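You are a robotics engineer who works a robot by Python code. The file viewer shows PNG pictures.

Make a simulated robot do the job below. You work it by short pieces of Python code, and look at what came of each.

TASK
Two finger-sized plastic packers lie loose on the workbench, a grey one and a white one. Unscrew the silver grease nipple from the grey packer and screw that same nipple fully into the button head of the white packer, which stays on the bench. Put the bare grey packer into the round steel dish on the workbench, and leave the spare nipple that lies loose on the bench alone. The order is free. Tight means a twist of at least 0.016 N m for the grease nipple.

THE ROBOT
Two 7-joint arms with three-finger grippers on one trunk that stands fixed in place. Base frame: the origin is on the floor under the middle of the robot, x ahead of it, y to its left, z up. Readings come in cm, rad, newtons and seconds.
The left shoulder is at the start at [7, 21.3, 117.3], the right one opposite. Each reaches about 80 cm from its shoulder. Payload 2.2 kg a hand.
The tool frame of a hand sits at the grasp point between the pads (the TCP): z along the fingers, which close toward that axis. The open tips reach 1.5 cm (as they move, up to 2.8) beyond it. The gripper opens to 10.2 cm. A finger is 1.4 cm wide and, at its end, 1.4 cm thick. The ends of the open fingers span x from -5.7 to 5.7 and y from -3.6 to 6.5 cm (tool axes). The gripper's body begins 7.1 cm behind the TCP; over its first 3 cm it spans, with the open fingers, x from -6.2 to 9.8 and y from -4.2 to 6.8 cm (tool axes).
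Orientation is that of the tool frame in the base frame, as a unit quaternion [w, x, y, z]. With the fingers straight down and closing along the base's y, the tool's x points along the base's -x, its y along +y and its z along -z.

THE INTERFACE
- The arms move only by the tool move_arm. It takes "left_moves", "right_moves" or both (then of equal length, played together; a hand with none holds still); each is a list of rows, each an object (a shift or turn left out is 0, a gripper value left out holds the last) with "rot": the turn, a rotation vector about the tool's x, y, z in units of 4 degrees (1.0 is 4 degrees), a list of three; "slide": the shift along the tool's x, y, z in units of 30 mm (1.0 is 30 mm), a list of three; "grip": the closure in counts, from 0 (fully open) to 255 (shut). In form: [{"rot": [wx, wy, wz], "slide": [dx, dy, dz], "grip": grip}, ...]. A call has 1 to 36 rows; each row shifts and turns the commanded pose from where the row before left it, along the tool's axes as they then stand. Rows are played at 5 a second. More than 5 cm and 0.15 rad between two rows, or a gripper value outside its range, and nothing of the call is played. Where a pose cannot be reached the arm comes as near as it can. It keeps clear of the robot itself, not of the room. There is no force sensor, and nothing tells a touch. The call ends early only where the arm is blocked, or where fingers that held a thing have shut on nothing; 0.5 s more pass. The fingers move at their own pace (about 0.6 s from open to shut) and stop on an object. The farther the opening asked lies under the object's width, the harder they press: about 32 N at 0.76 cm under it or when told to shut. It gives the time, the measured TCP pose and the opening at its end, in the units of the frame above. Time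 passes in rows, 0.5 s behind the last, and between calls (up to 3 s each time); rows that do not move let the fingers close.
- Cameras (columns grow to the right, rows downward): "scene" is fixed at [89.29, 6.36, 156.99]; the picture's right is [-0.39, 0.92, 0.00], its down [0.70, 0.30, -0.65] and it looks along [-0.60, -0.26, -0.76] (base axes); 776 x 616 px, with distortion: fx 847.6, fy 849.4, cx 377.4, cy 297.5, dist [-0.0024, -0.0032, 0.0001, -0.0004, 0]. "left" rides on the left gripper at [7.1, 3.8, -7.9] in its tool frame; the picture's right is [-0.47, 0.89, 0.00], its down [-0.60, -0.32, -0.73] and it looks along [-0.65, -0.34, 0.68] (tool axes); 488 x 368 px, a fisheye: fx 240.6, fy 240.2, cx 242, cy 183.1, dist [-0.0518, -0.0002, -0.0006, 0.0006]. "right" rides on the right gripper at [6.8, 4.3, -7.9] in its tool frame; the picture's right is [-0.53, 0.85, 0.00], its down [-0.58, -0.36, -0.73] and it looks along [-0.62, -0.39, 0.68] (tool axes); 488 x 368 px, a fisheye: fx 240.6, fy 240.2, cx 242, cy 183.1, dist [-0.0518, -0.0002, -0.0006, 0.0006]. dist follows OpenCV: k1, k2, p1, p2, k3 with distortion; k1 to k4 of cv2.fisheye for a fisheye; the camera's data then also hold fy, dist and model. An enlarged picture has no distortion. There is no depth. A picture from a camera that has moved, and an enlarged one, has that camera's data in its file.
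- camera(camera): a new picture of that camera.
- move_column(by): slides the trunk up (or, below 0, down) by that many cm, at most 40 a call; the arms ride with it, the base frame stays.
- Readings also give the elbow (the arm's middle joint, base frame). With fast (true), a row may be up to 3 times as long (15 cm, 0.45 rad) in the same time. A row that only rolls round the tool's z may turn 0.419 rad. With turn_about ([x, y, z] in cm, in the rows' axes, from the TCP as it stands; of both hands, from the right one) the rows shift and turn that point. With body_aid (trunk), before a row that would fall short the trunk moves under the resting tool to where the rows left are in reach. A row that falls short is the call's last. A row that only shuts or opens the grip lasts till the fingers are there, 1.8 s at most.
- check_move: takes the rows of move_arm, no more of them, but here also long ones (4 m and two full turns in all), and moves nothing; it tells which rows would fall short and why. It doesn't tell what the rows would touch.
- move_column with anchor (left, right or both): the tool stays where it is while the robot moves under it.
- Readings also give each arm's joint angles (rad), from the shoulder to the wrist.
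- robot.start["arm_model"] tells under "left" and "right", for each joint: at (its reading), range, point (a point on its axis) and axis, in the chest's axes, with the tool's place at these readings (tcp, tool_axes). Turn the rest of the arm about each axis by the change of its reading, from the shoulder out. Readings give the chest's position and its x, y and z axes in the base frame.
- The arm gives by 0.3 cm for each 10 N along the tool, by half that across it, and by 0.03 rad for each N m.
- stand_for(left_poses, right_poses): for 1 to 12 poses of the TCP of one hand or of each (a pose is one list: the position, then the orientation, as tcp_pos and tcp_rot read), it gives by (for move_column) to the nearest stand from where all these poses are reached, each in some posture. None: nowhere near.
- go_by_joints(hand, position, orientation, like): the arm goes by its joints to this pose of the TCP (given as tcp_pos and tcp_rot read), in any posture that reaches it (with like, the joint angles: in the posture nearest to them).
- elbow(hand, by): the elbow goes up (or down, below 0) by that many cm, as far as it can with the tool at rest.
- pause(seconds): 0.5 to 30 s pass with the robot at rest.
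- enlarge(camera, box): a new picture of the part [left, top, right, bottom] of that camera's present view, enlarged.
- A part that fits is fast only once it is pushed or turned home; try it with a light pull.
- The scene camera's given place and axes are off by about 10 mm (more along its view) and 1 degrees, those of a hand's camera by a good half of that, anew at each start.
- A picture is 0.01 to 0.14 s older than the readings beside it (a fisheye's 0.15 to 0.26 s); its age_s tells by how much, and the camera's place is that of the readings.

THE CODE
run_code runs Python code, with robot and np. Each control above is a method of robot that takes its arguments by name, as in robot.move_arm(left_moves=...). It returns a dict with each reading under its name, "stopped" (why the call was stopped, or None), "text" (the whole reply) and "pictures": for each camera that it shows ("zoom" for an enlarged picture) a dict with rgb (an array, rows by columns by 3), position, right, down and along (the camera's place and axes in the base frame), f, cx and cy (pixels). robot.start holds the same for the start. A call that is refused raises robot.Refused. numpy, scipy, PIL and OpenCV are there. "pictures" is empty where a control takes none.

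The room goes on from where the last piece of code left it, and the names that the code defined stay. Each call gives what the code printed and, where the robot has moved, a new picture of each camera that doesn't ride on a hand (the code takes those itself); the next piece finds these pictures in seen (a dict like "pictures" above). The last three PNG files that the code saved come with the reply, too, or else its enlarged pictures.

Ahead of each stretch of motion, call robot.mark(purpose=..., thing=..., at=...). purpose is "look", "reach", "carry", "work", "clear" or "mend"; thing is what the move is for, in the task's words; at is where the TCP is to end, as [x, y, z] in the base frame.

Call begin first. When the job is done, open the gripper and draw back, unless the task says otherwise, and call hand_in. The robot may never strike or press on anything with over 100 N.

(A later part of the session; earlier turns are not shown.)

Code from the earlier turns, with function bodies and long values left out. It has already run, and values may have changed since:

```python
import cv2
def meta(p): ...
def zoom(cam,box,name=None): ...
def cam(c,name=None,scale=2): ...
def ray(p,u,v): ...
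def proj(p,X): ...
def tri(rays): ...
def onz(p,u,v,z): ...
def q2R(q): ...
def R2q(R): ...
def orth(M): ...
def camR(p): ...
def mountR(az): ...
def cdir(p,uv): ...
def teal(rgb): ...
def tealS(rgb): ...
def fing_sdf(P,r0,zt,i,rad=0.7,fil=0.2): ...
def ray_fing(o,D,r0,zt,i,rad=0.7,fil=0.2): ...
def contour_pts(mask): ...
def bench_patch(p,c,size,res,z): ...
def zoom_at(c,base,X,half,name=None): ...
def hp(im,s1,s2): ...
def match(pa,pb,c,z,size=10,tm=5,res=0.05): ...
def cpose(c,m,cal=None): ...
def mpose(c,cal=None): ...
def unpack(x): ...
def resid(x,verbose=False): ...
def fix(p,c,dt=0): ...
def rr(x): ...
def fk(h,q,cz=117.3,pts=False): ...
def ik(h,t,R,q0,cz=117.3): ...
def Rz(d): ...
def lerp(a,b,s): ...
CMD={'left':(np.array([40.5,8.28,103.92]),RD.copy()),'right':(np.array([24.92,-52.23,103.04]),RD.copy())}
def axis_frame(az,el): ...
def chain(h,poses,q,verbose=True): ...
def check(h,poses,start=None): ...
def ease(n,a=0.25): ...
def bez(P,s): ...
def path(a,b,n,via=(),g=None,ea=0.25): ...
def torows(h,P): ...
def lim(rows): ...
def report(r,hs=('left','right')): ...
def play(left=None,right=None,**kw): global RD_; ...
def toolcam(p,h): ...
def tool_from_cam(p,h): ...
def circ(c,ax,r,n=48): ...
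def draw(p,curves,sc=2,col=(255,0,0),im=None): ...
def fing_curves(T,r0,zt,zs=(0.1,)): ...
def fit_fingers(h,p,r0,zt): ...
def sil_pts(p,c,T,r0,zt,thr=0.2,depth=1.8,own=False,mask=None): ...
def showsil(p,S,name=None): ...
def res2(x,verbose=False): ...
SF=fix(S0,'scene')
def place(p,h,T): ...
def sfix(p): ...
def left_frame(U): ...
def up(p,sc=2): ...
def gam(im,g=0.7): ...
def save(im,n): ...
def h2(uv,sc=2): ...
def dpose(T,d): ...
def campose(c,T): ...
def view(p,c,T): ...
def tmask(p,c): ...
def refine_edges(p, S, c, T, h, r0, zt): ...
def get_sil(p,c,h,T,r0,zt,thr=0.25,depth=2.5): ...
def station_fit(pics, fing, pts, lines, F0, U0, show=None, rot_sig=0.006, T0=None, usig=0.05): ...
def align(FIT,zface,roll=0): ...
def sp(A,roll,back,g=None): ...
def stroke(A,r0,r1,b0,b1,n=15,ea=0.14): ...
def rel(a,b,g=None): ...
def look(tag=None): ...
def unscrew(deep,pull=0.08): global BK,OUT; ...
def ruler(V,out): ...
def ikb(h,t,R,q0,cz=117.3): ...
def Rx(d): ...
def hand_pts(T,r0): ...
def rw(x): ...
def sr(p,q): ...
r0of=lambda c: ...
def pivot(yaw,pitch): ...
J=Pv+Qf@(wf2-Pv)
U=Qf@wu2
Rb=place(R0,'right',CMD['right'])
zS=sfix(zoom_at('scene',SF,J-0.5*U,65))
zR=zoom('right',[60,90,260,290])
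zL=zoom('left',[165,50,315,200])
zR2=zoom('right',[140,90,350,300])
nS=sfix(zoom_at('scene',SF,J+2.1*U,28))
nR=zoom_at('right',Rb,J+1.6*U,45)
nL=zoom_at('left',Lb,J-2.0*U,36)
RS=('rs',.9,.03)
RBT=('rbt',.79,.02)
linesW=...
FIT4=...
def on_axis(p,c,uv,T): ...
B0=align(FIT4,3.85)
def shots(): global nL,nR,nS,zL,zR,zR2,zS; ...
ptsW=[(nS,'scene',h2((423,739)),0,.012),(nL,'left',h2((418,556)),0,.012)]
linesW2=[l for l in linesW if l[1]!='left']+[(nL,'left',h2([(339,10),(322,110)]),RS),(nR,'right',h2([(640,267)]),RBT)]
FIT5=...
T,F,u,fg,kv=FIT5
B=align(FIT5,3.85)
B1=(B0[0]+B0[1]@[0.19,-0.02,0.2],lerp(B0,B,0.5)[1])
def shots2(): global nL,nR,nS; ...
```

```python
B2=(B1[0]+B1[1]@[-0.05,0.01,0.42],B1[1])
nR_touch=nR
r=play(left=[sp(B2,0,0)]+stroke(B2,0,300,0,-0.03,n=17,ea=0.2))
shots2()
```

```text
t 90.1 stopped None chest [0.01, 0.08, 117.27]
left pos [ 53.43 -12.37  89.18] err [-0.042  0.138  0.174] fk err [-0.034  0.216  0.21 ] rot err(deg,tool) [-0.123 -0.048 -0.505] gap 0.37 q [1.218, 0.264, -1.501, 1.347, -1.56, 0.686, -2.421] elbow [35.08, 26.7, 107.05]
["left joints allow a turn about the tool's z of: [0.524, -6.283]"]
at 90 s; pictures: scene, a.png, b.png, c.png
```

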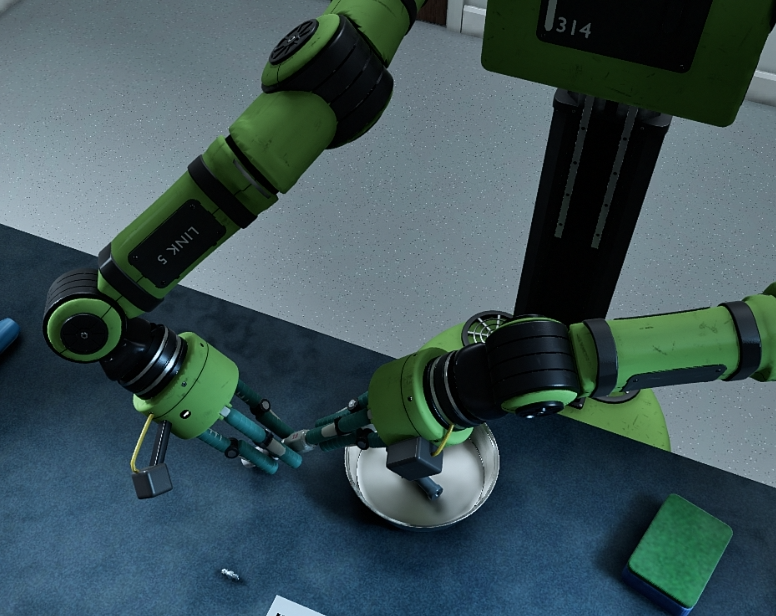

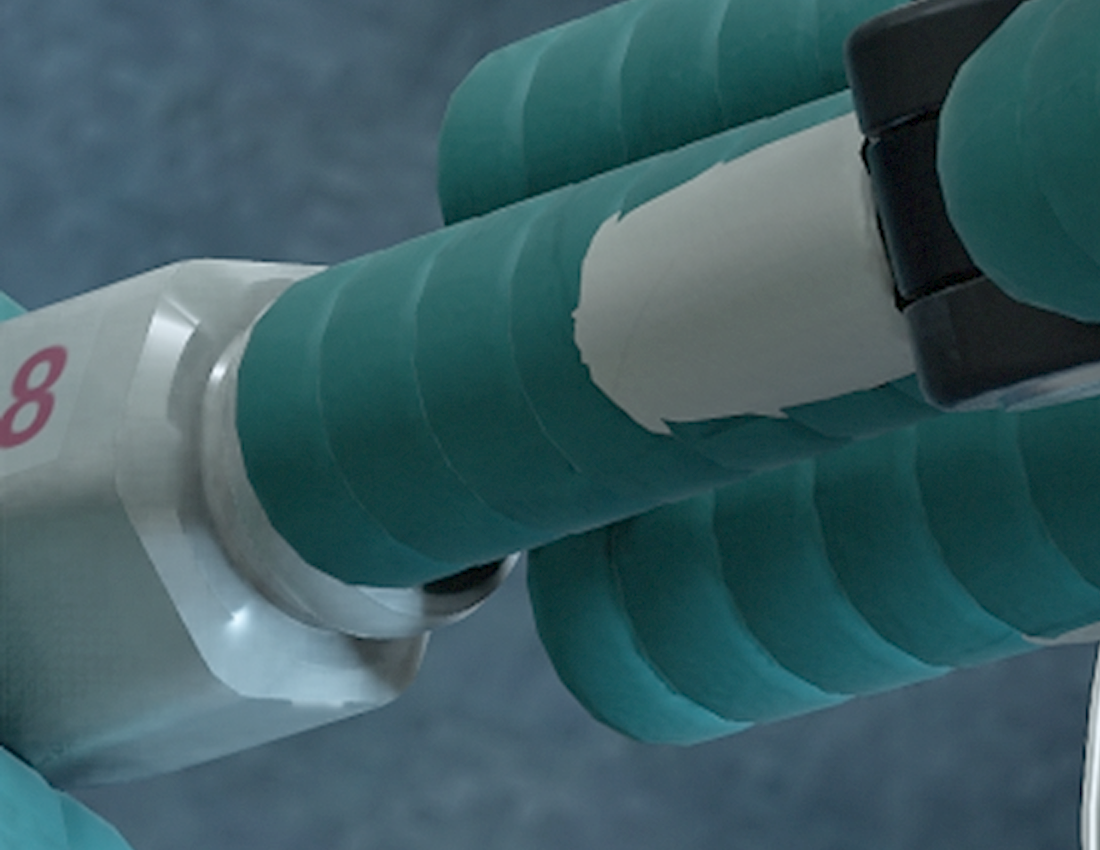

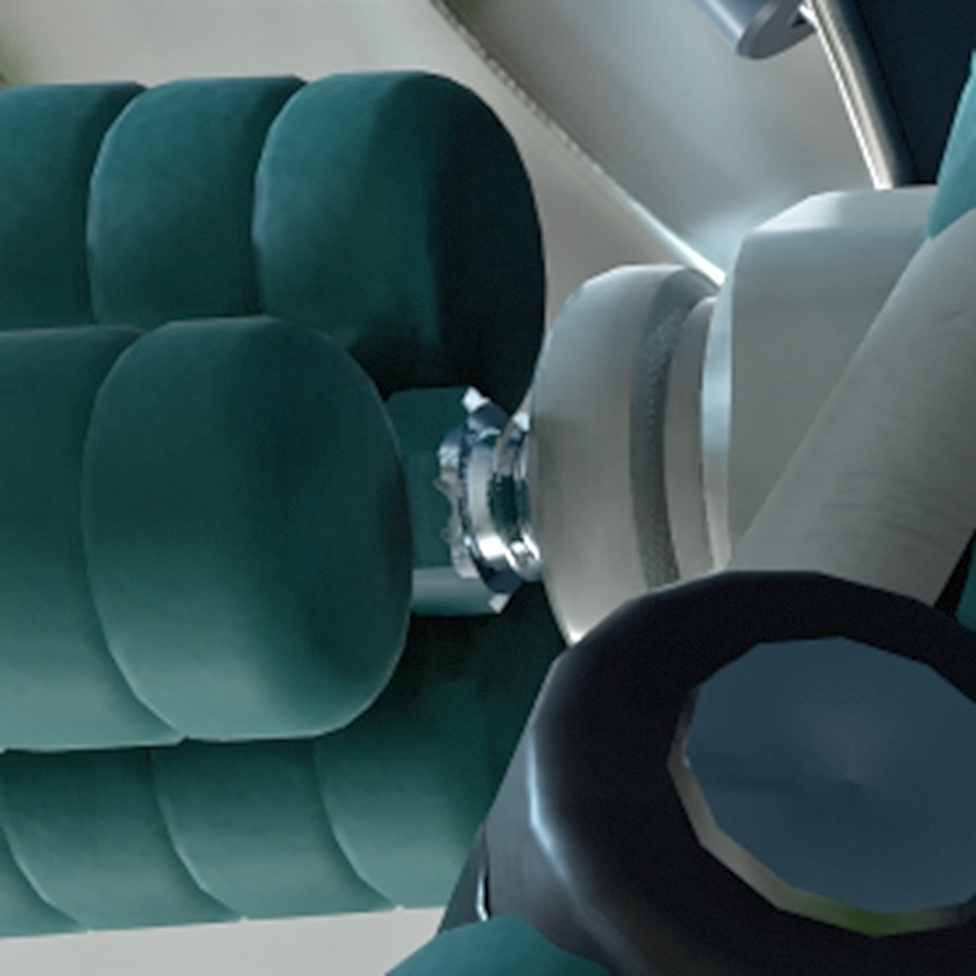

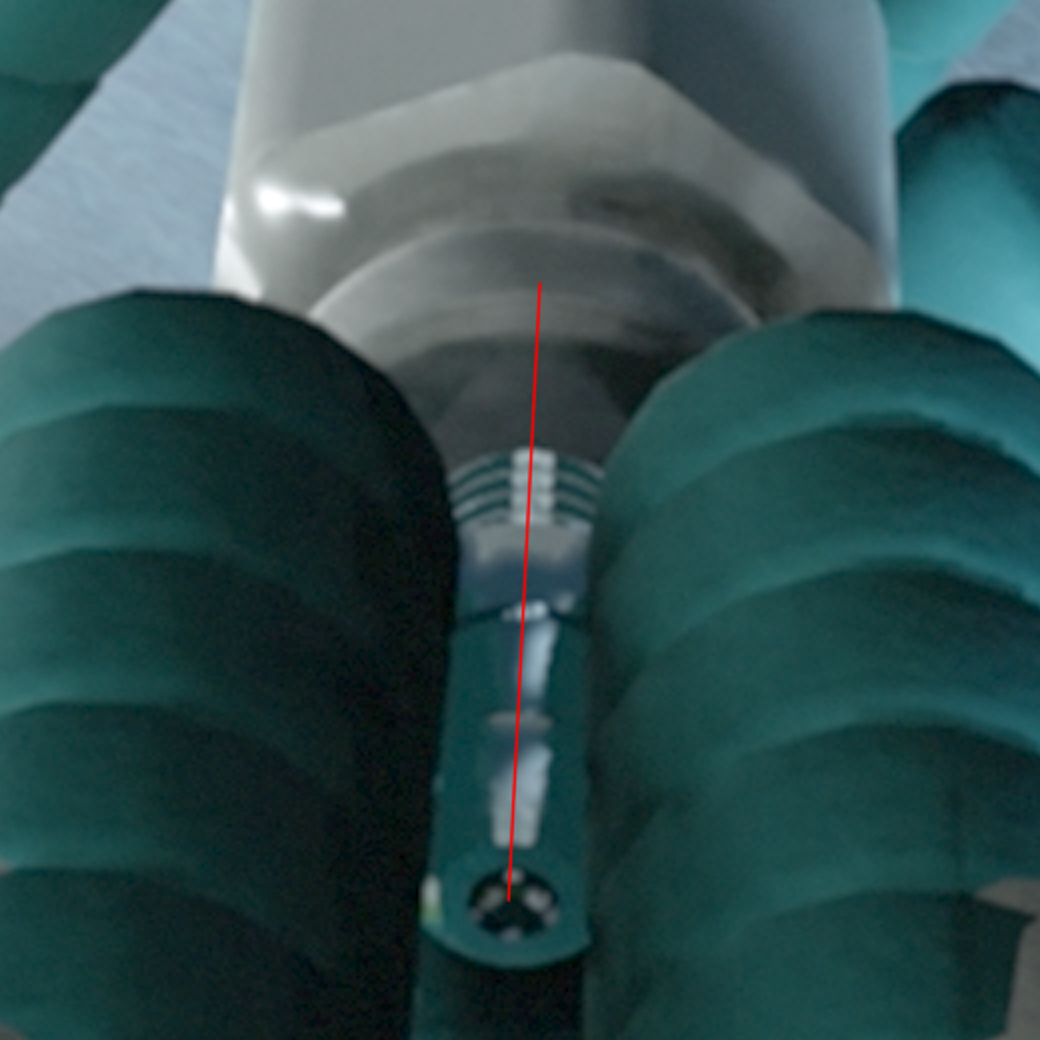

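```python
nR_1=nR
r=play(left=[sp(B2,300,0.25),sp(B2,300,0.5)])
shots2()
save(np.vstack([gam(up(nR_1))[300:700],gam(up(nR))[300:700]]),'b.png')
```

```text
t 90.9 stopped None chest [0.02, 0.1, 117.27]
left pos [ 53.36 -12.05  89.39] err [-0.034  0.072  0.03 ] fk err [0.022 0.027 0.043] rot err(deg,tool) [-0.112  0.056 -0.549] gap 0.37 q [1.222, 0.271, -1.501, 1.356, -1.56, 0.689, -2.414] elbow [35.12, 26.65, 107.15]
["left joints allow a turn about the tool's z of: [0.524, -6.283]"]
at 91 s; pictures: scene, a.png, c.png, b.png
```

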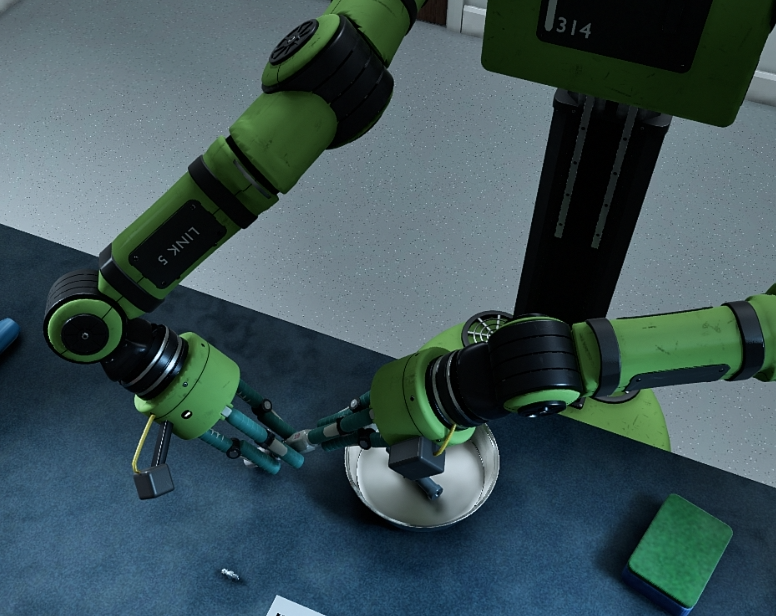

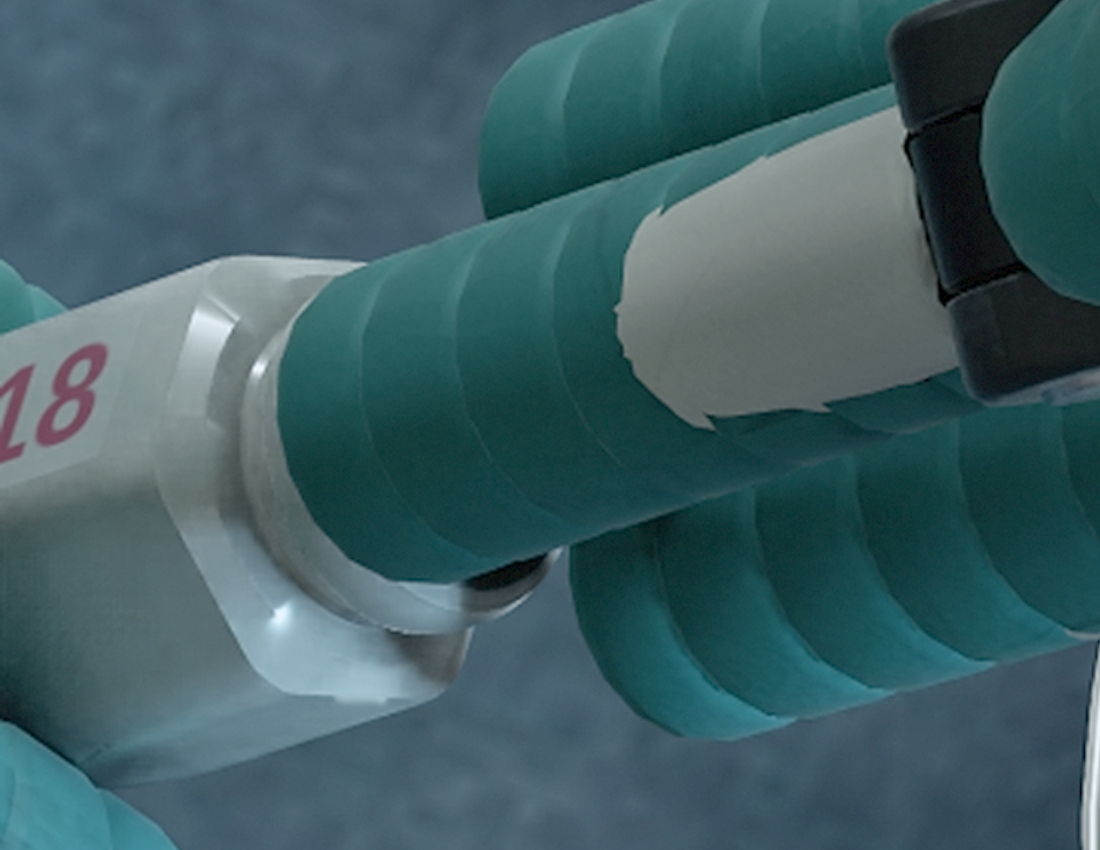

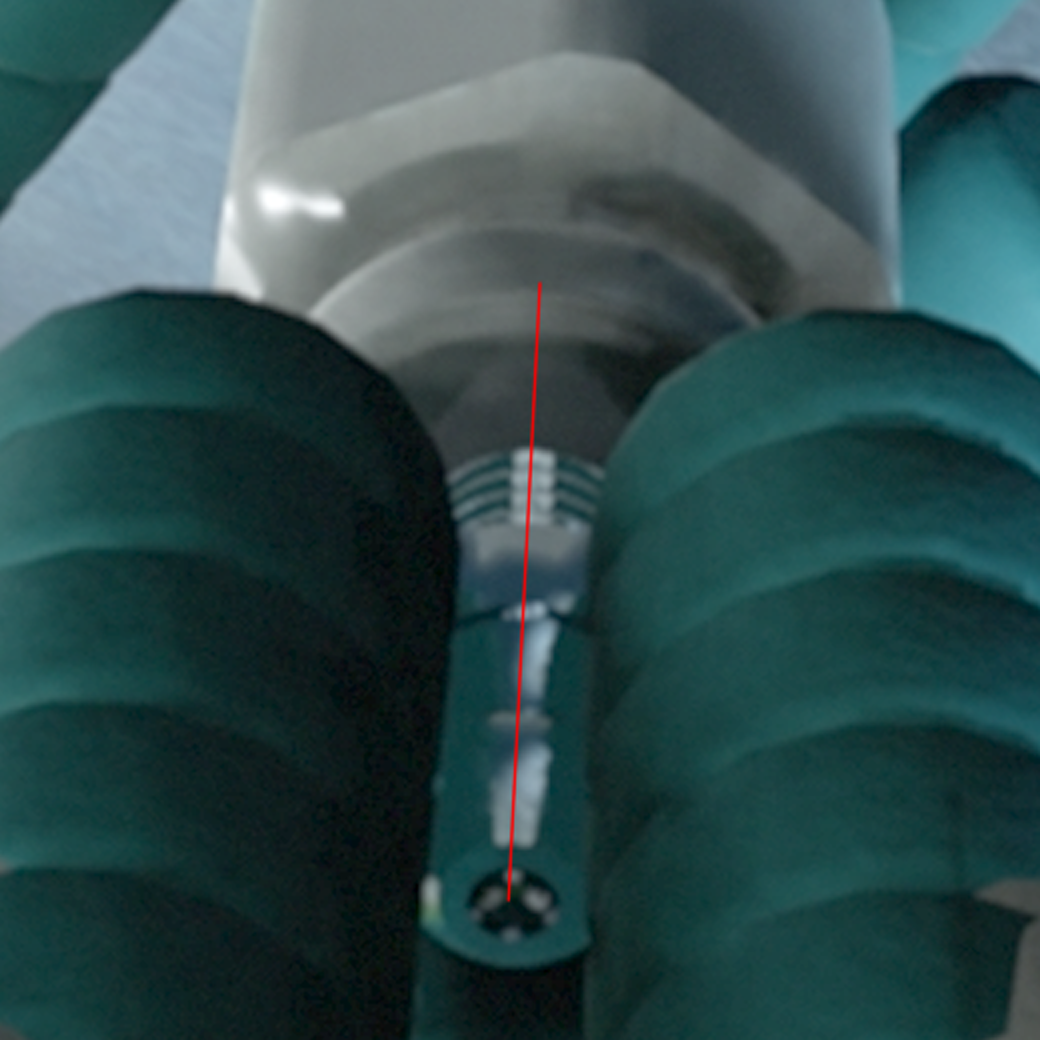

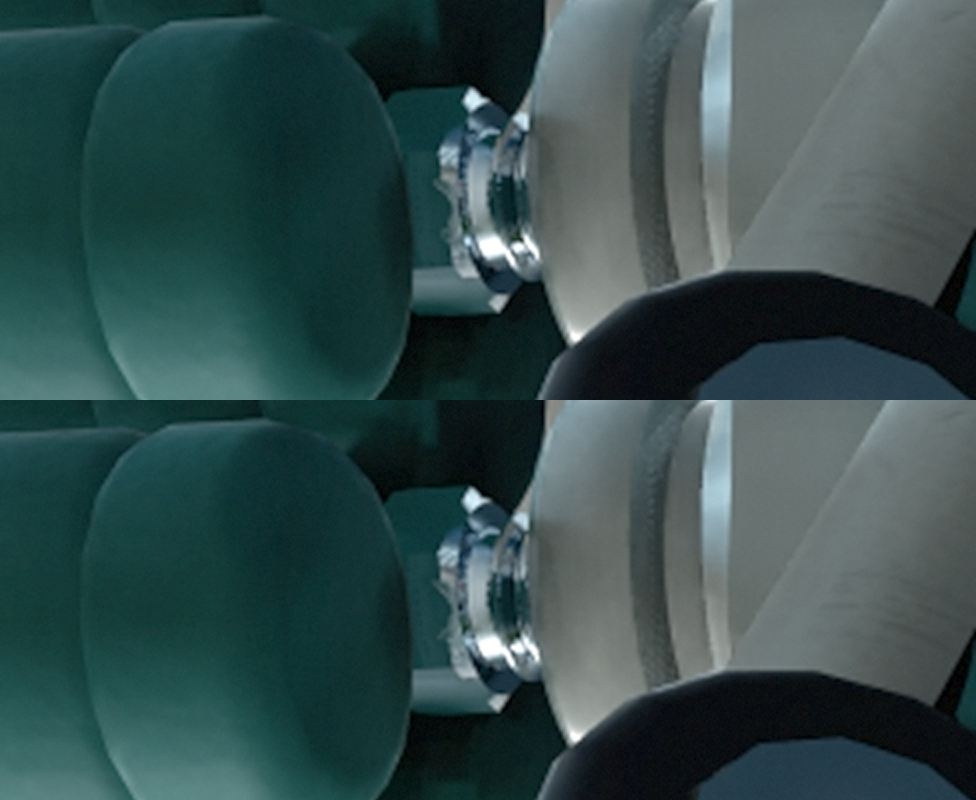

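```python
BK=0.22
def screw(b,adv=0.0833,pre=()):
    global BK
    P=list(pre)+[sp(B2,300,BK,220)]+stroke(B2,300,0,BK,b)+[sp(B2,0,b),sp(B2,0,b,255)]+stroke(B2,0,300,b,b-adv)
    r=play(left=P); BK=b-adv; return r
r=screw(0.2,pre=[sp(B2,300,BK)])
def shots3(prev):
    global nS,nR,nL
    nS=sfix(zoom_at('scene',SF,J+2.1*U,28)); nR=zoom_at('right',Rb,J+0.3*U,26); nL=zoom('left',[195,75,285,165])
    t=toolcam(nL,'left'); e=t['right']*0.45
    imL=draw(t,[np.array([[0,0,z]-e,[0,0,z]-e*.5]) for z in(1.4,1.5,1.6,1.7,1.8)],im=gam(up(nL),.6))
    save(np.hstack([gam(up(nS),.6)[350:1130,:900],cv2.resize(imL[380:900,170:690],None,fx=1.5,fy=1.5,interpolation=cv2.INTER_CUBIC)]),'a.png')
    save(np.vstack([gam(up(prev))[200:700],gam(up(nR))[200:700]]),'b.png'); return nR
nR_2=shots3(nR_1)
```

```text
t 99.0 stopped None chest [-0.09, 0.02, 117.44]
left pos [ 53.37 -12.11  89.32] err [-0.08   0.291  0.216] fk err [-0.076  0.224  0.066] rot err(deg,tool) [-0.028 -0.107  0.264] gap 0.26 q [1.218, 0.269, -1.504, 1.353, -1.56, 0.682, -2.431] elbow [35.12, 26.65, 107.15]
["left joints allow a turn about the tool's z of: [0.524, -6.283]"]
at 99 s; pictures: scene, a.png, b.png
```

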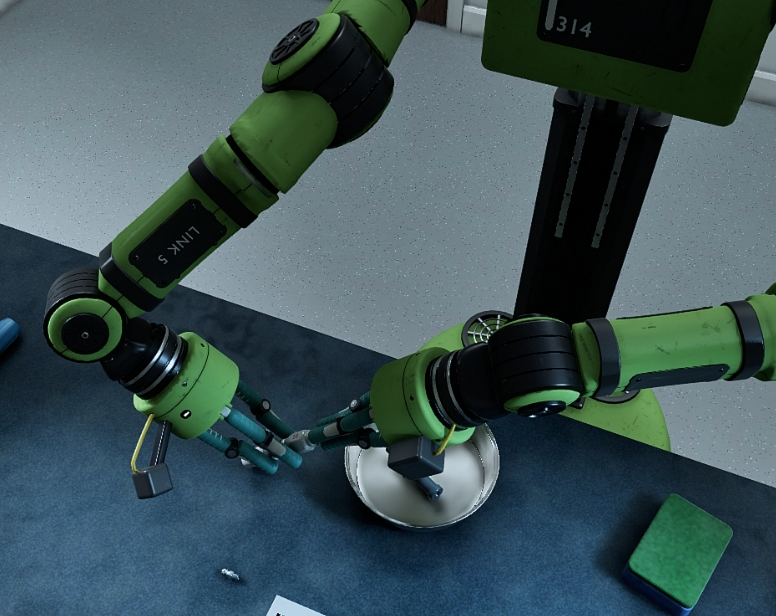

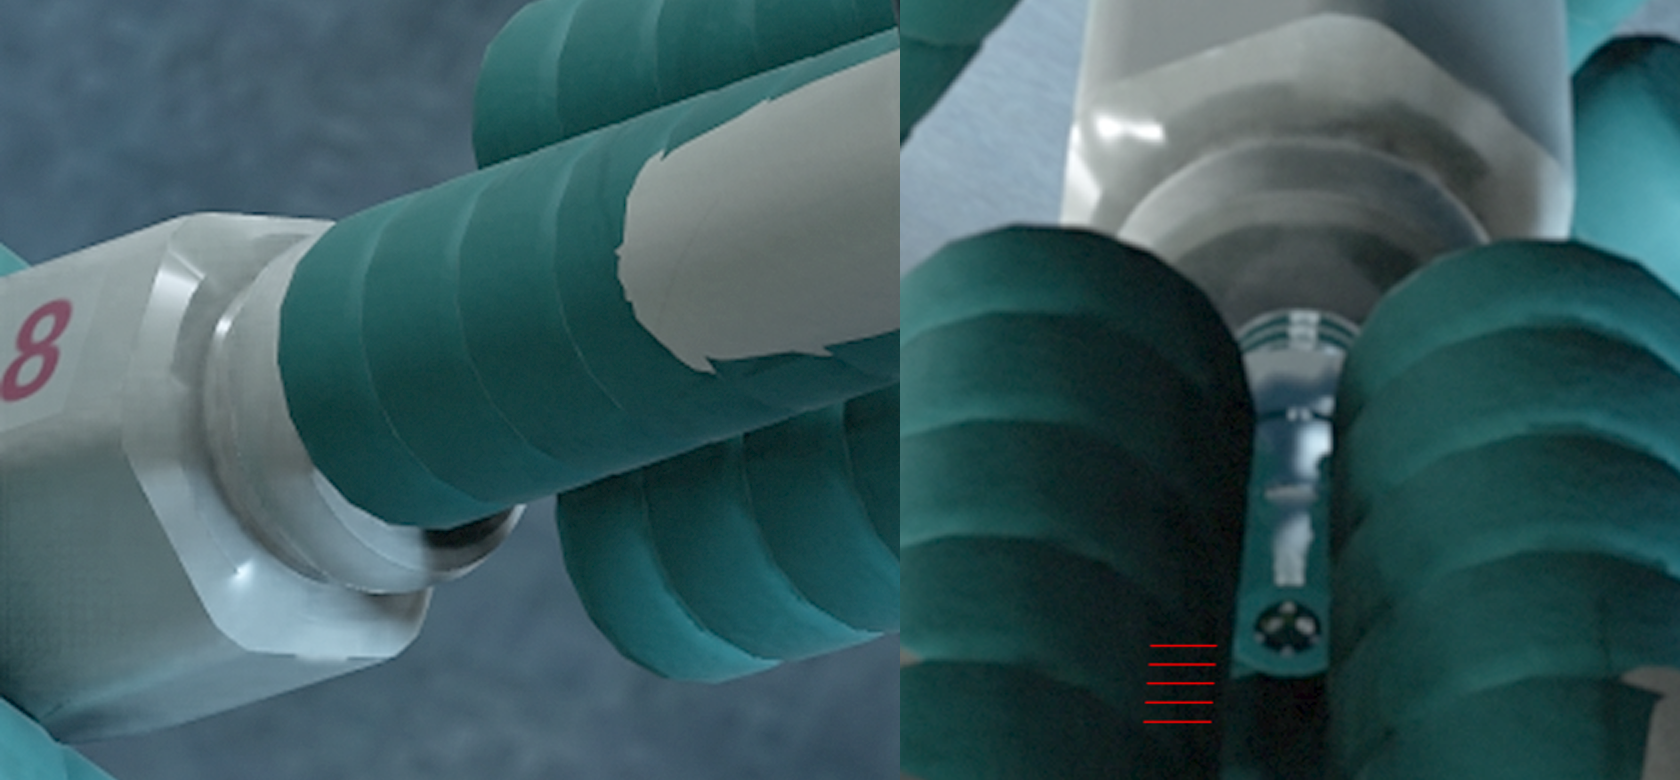

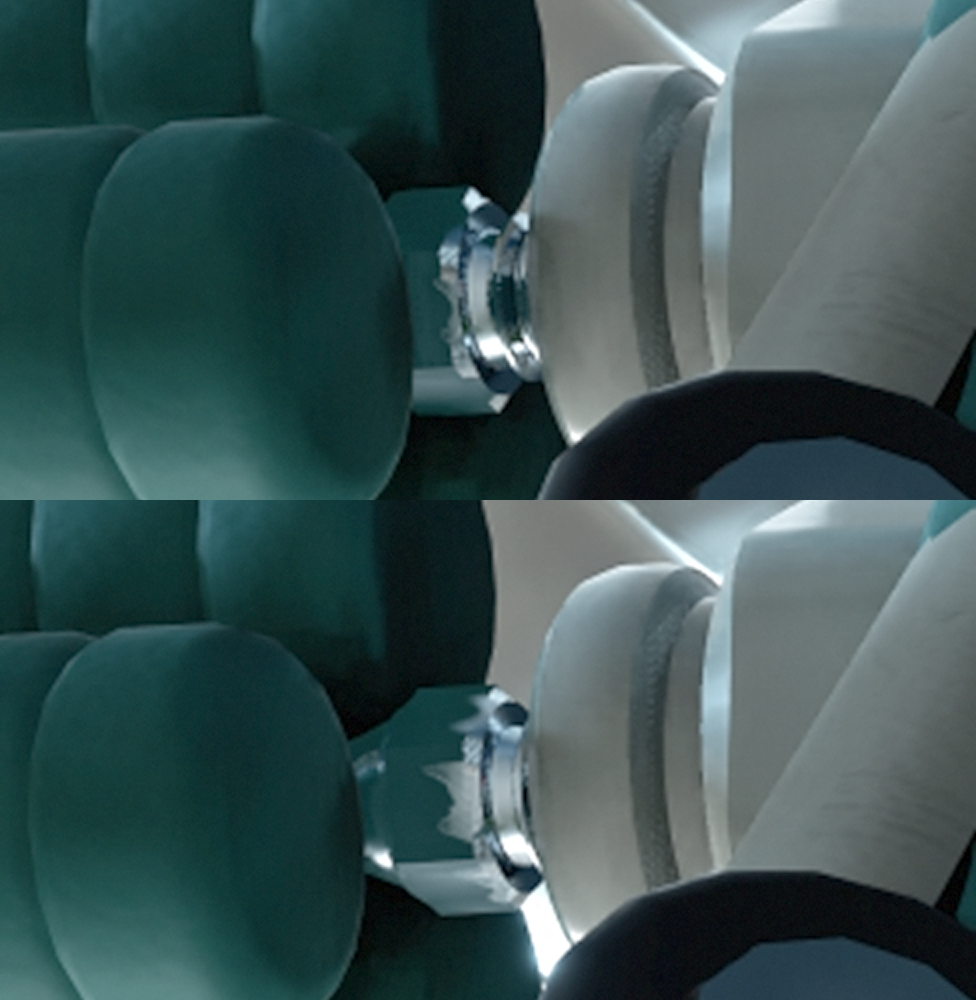

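```python
r=screw(-0.16)
nR_3=shots3(nR_2)
```

```text
t 107.1 stopped None chest [-0.08, 0.03, 117.4]
left pos [ 53.43 -12.32  89.12] err [-0.073  0.344  0.257] fk err [-0.022  0.207  0.156] rot err(deg,tool) [0.142 0.077 0.172] gap 0.38 q [1.21, 0.258, -1.496, 1.337, -1.559, 0.684, -2.442] elbow [35.01, 26.33, 106.84]
["left joints allow a turn about the tool's z of: [0.524, -6.283]"]
at 107 s; pictures: scene, a.png, b.png
```

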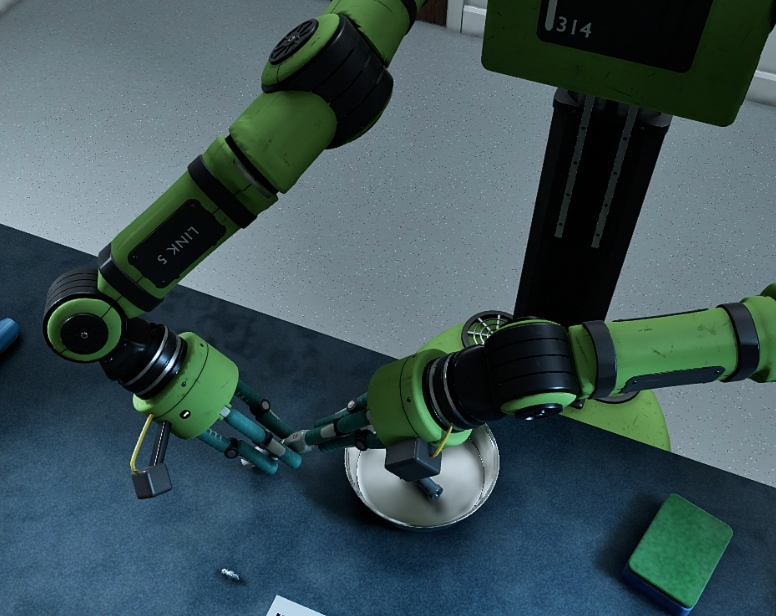

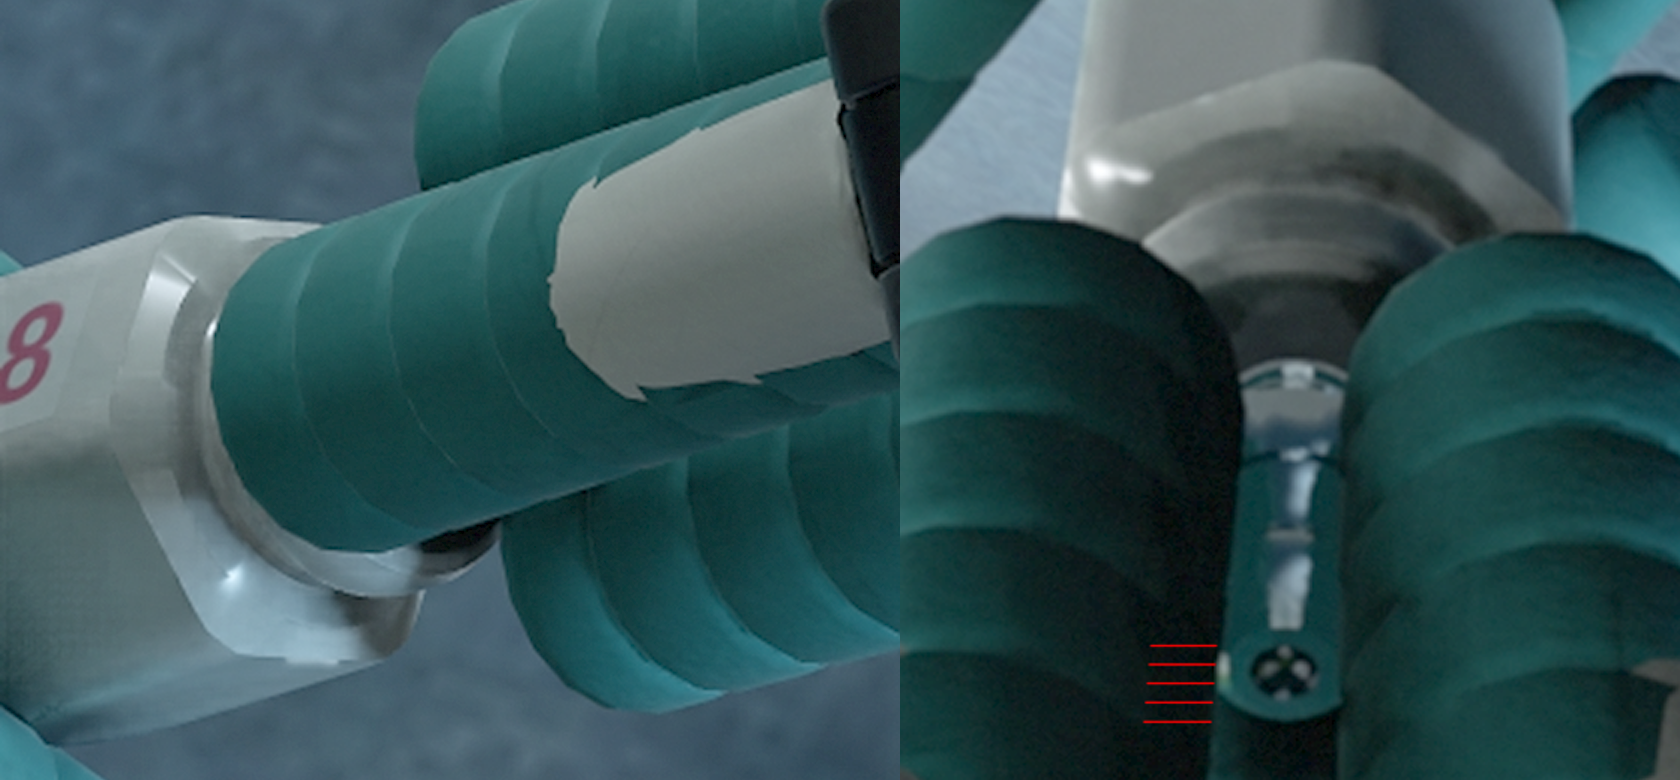

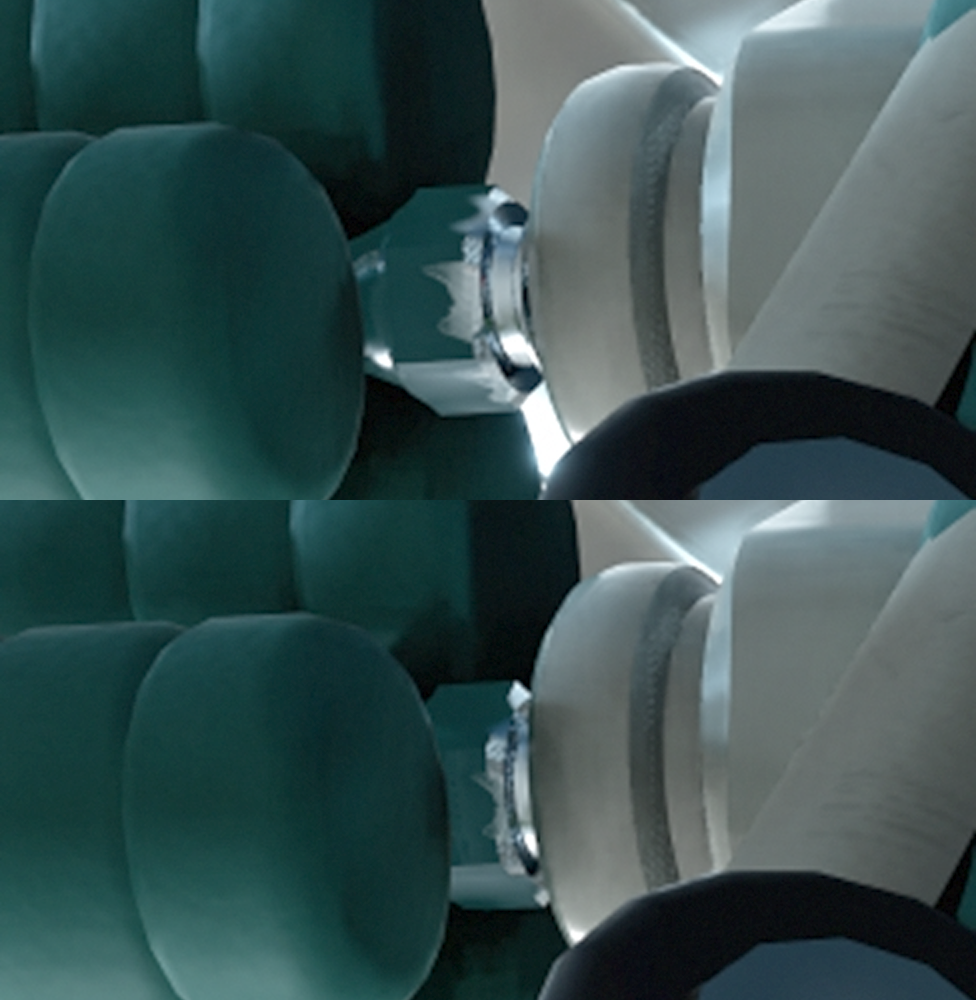

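```python
r=screw(-0.25,adv=0.07)
nR_4=shots3(nR_3)
```

```text
t 115.2 stopped None chest [-0.07, 0.01, 117.43]
left pos [ 53.44 -12.54  88.91] err [-0.074  0.18   0.098] fk err [0.014 0.111 0.129] rot err(deg,tool) [0.233 0.022 0.054] gap 0.38 q [1.21, 0.253, -1.499, 1.33, -1.555, 0.679, -2.445] elbow [35.08, 25.98, 107.08]
["left joints allow a turn about the tool's z of: [0.524, -6.283]"]
at 115 s; pictures: scene, a.png, b.png
```

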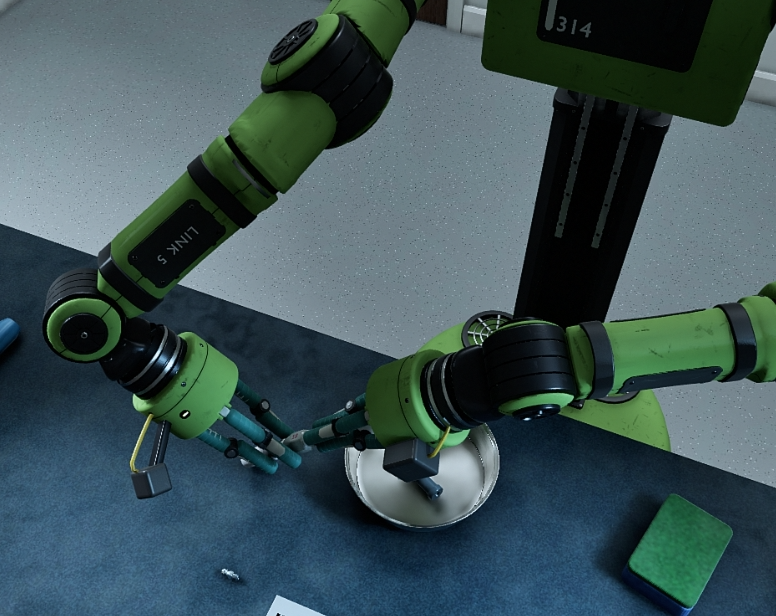

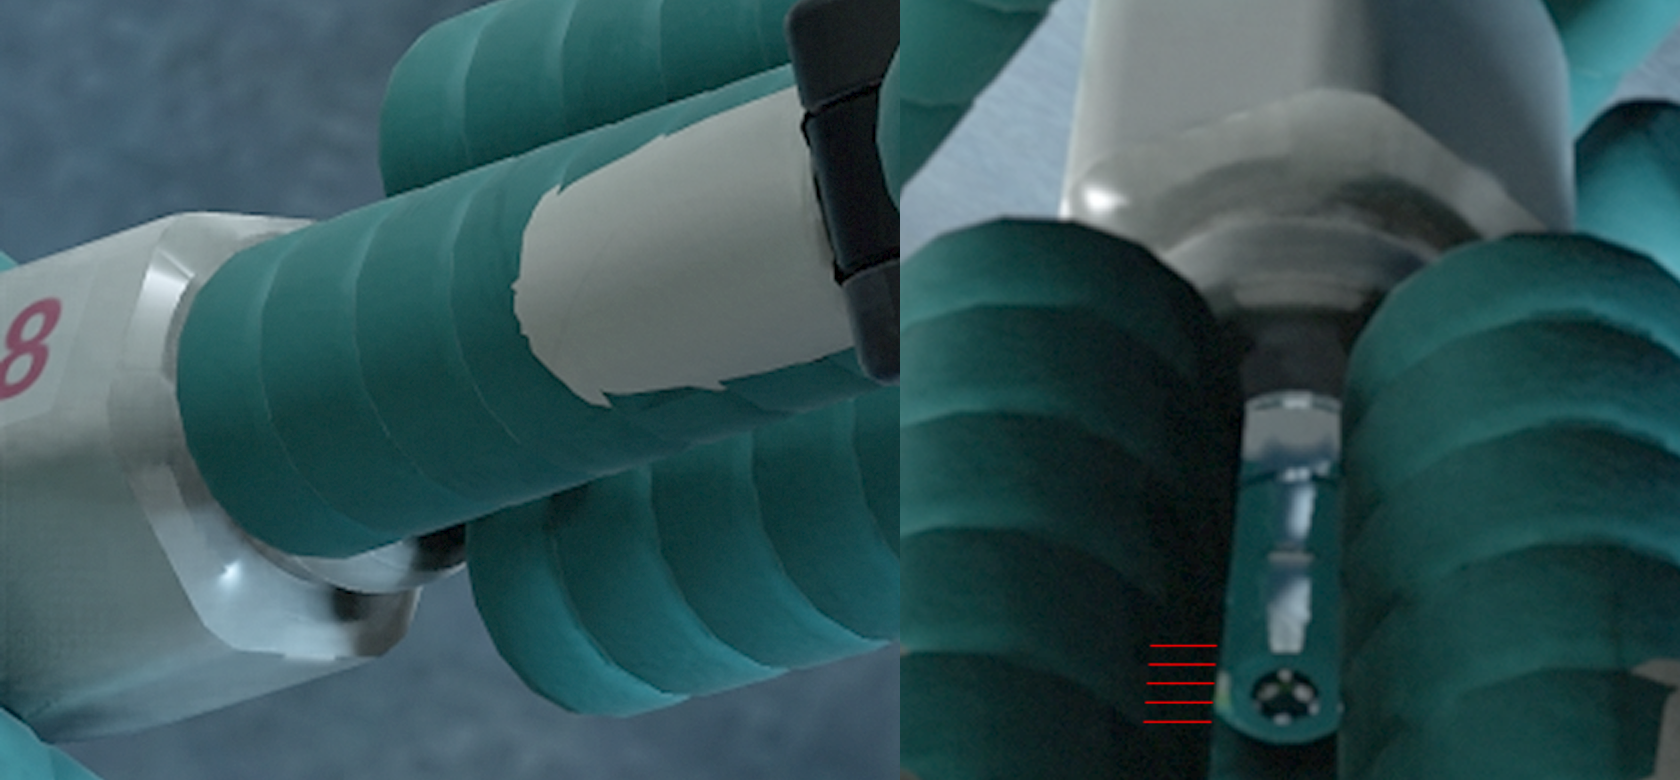

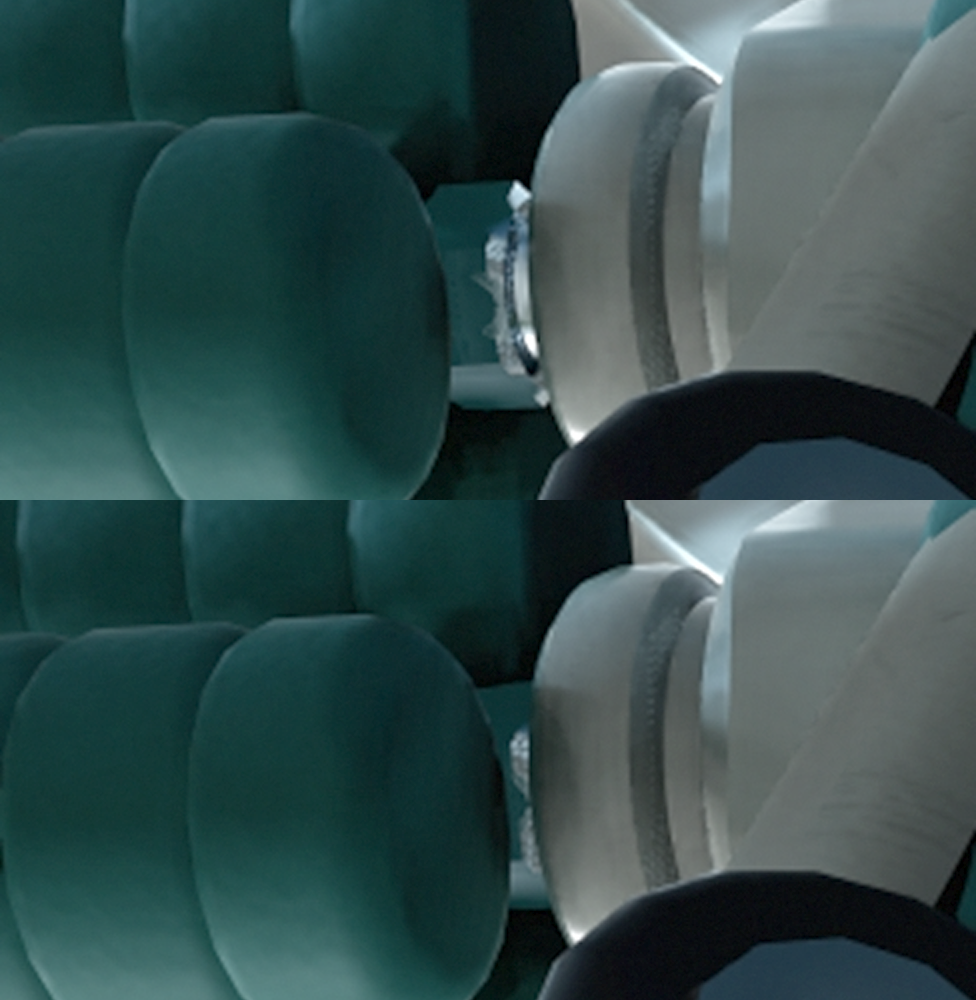

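```python
def regrip(b,g=255):
    global BK
    r=play(left=[sp(B2,300,BK,222)]+stroke(B2,300,0,BK,b)+[sp(B2,0,b),sp(B2,0,b,g)]); BK=b; return r
r=regrip(-0.26)
nR_5a=shots3(nR_touch); nS_5a,nL_5a=nS,nL
import shutil; shutil.copy('a.png','c.png')
if r['left_finger_gap']<0.6:
    r=play(left=stroke(B2,0,300,BK,BK-0.08)); BK-=0.08
    nR_5=shots3(nR_5a)
    save(np.vstack([gam(up(x))[350:650] for x in(nR_touch,nR_5a,nR_5)]),'b.png')
```

```text
t 120.2 stopped None chest [0.05, 0.09, 117.28]
left pos [ 53.57 -12.47  88.9 ] err [0.065 0.206 0.048] fk err [-0.052  0.143  0.068] rot err(deg,tool) [-0.09   0.108 -0.227] gap 0.38 q [1.333, 0.253, -1.691, 1.337, -1.395, 0.553, 2.787] elbow [36.41, 26.07, 109.84]
["left joints allow a turn about the tool's z of: [5.76, -1.745]"]
t 124.0 stopped None chest [0.05, 0.09, 117.28]
left pos [ 53.55 -12.66  88.9 ] err [0.033 0.074 0.102] fk err [0.043 0.132 0.133] rot err(deg,tool) [0.169 0.167 0.38 ] gap 0.38 q [1.21, 0.251, -1.497, 1.326, -1.553, 0.684, -2.45] elbow [35.11, 25.96, 107.14]
["left joints allow a turn about the tool's z of: [0.524, -6.283]"]
at 124 s; pictures: scene, c.png, a.png, b.png
```

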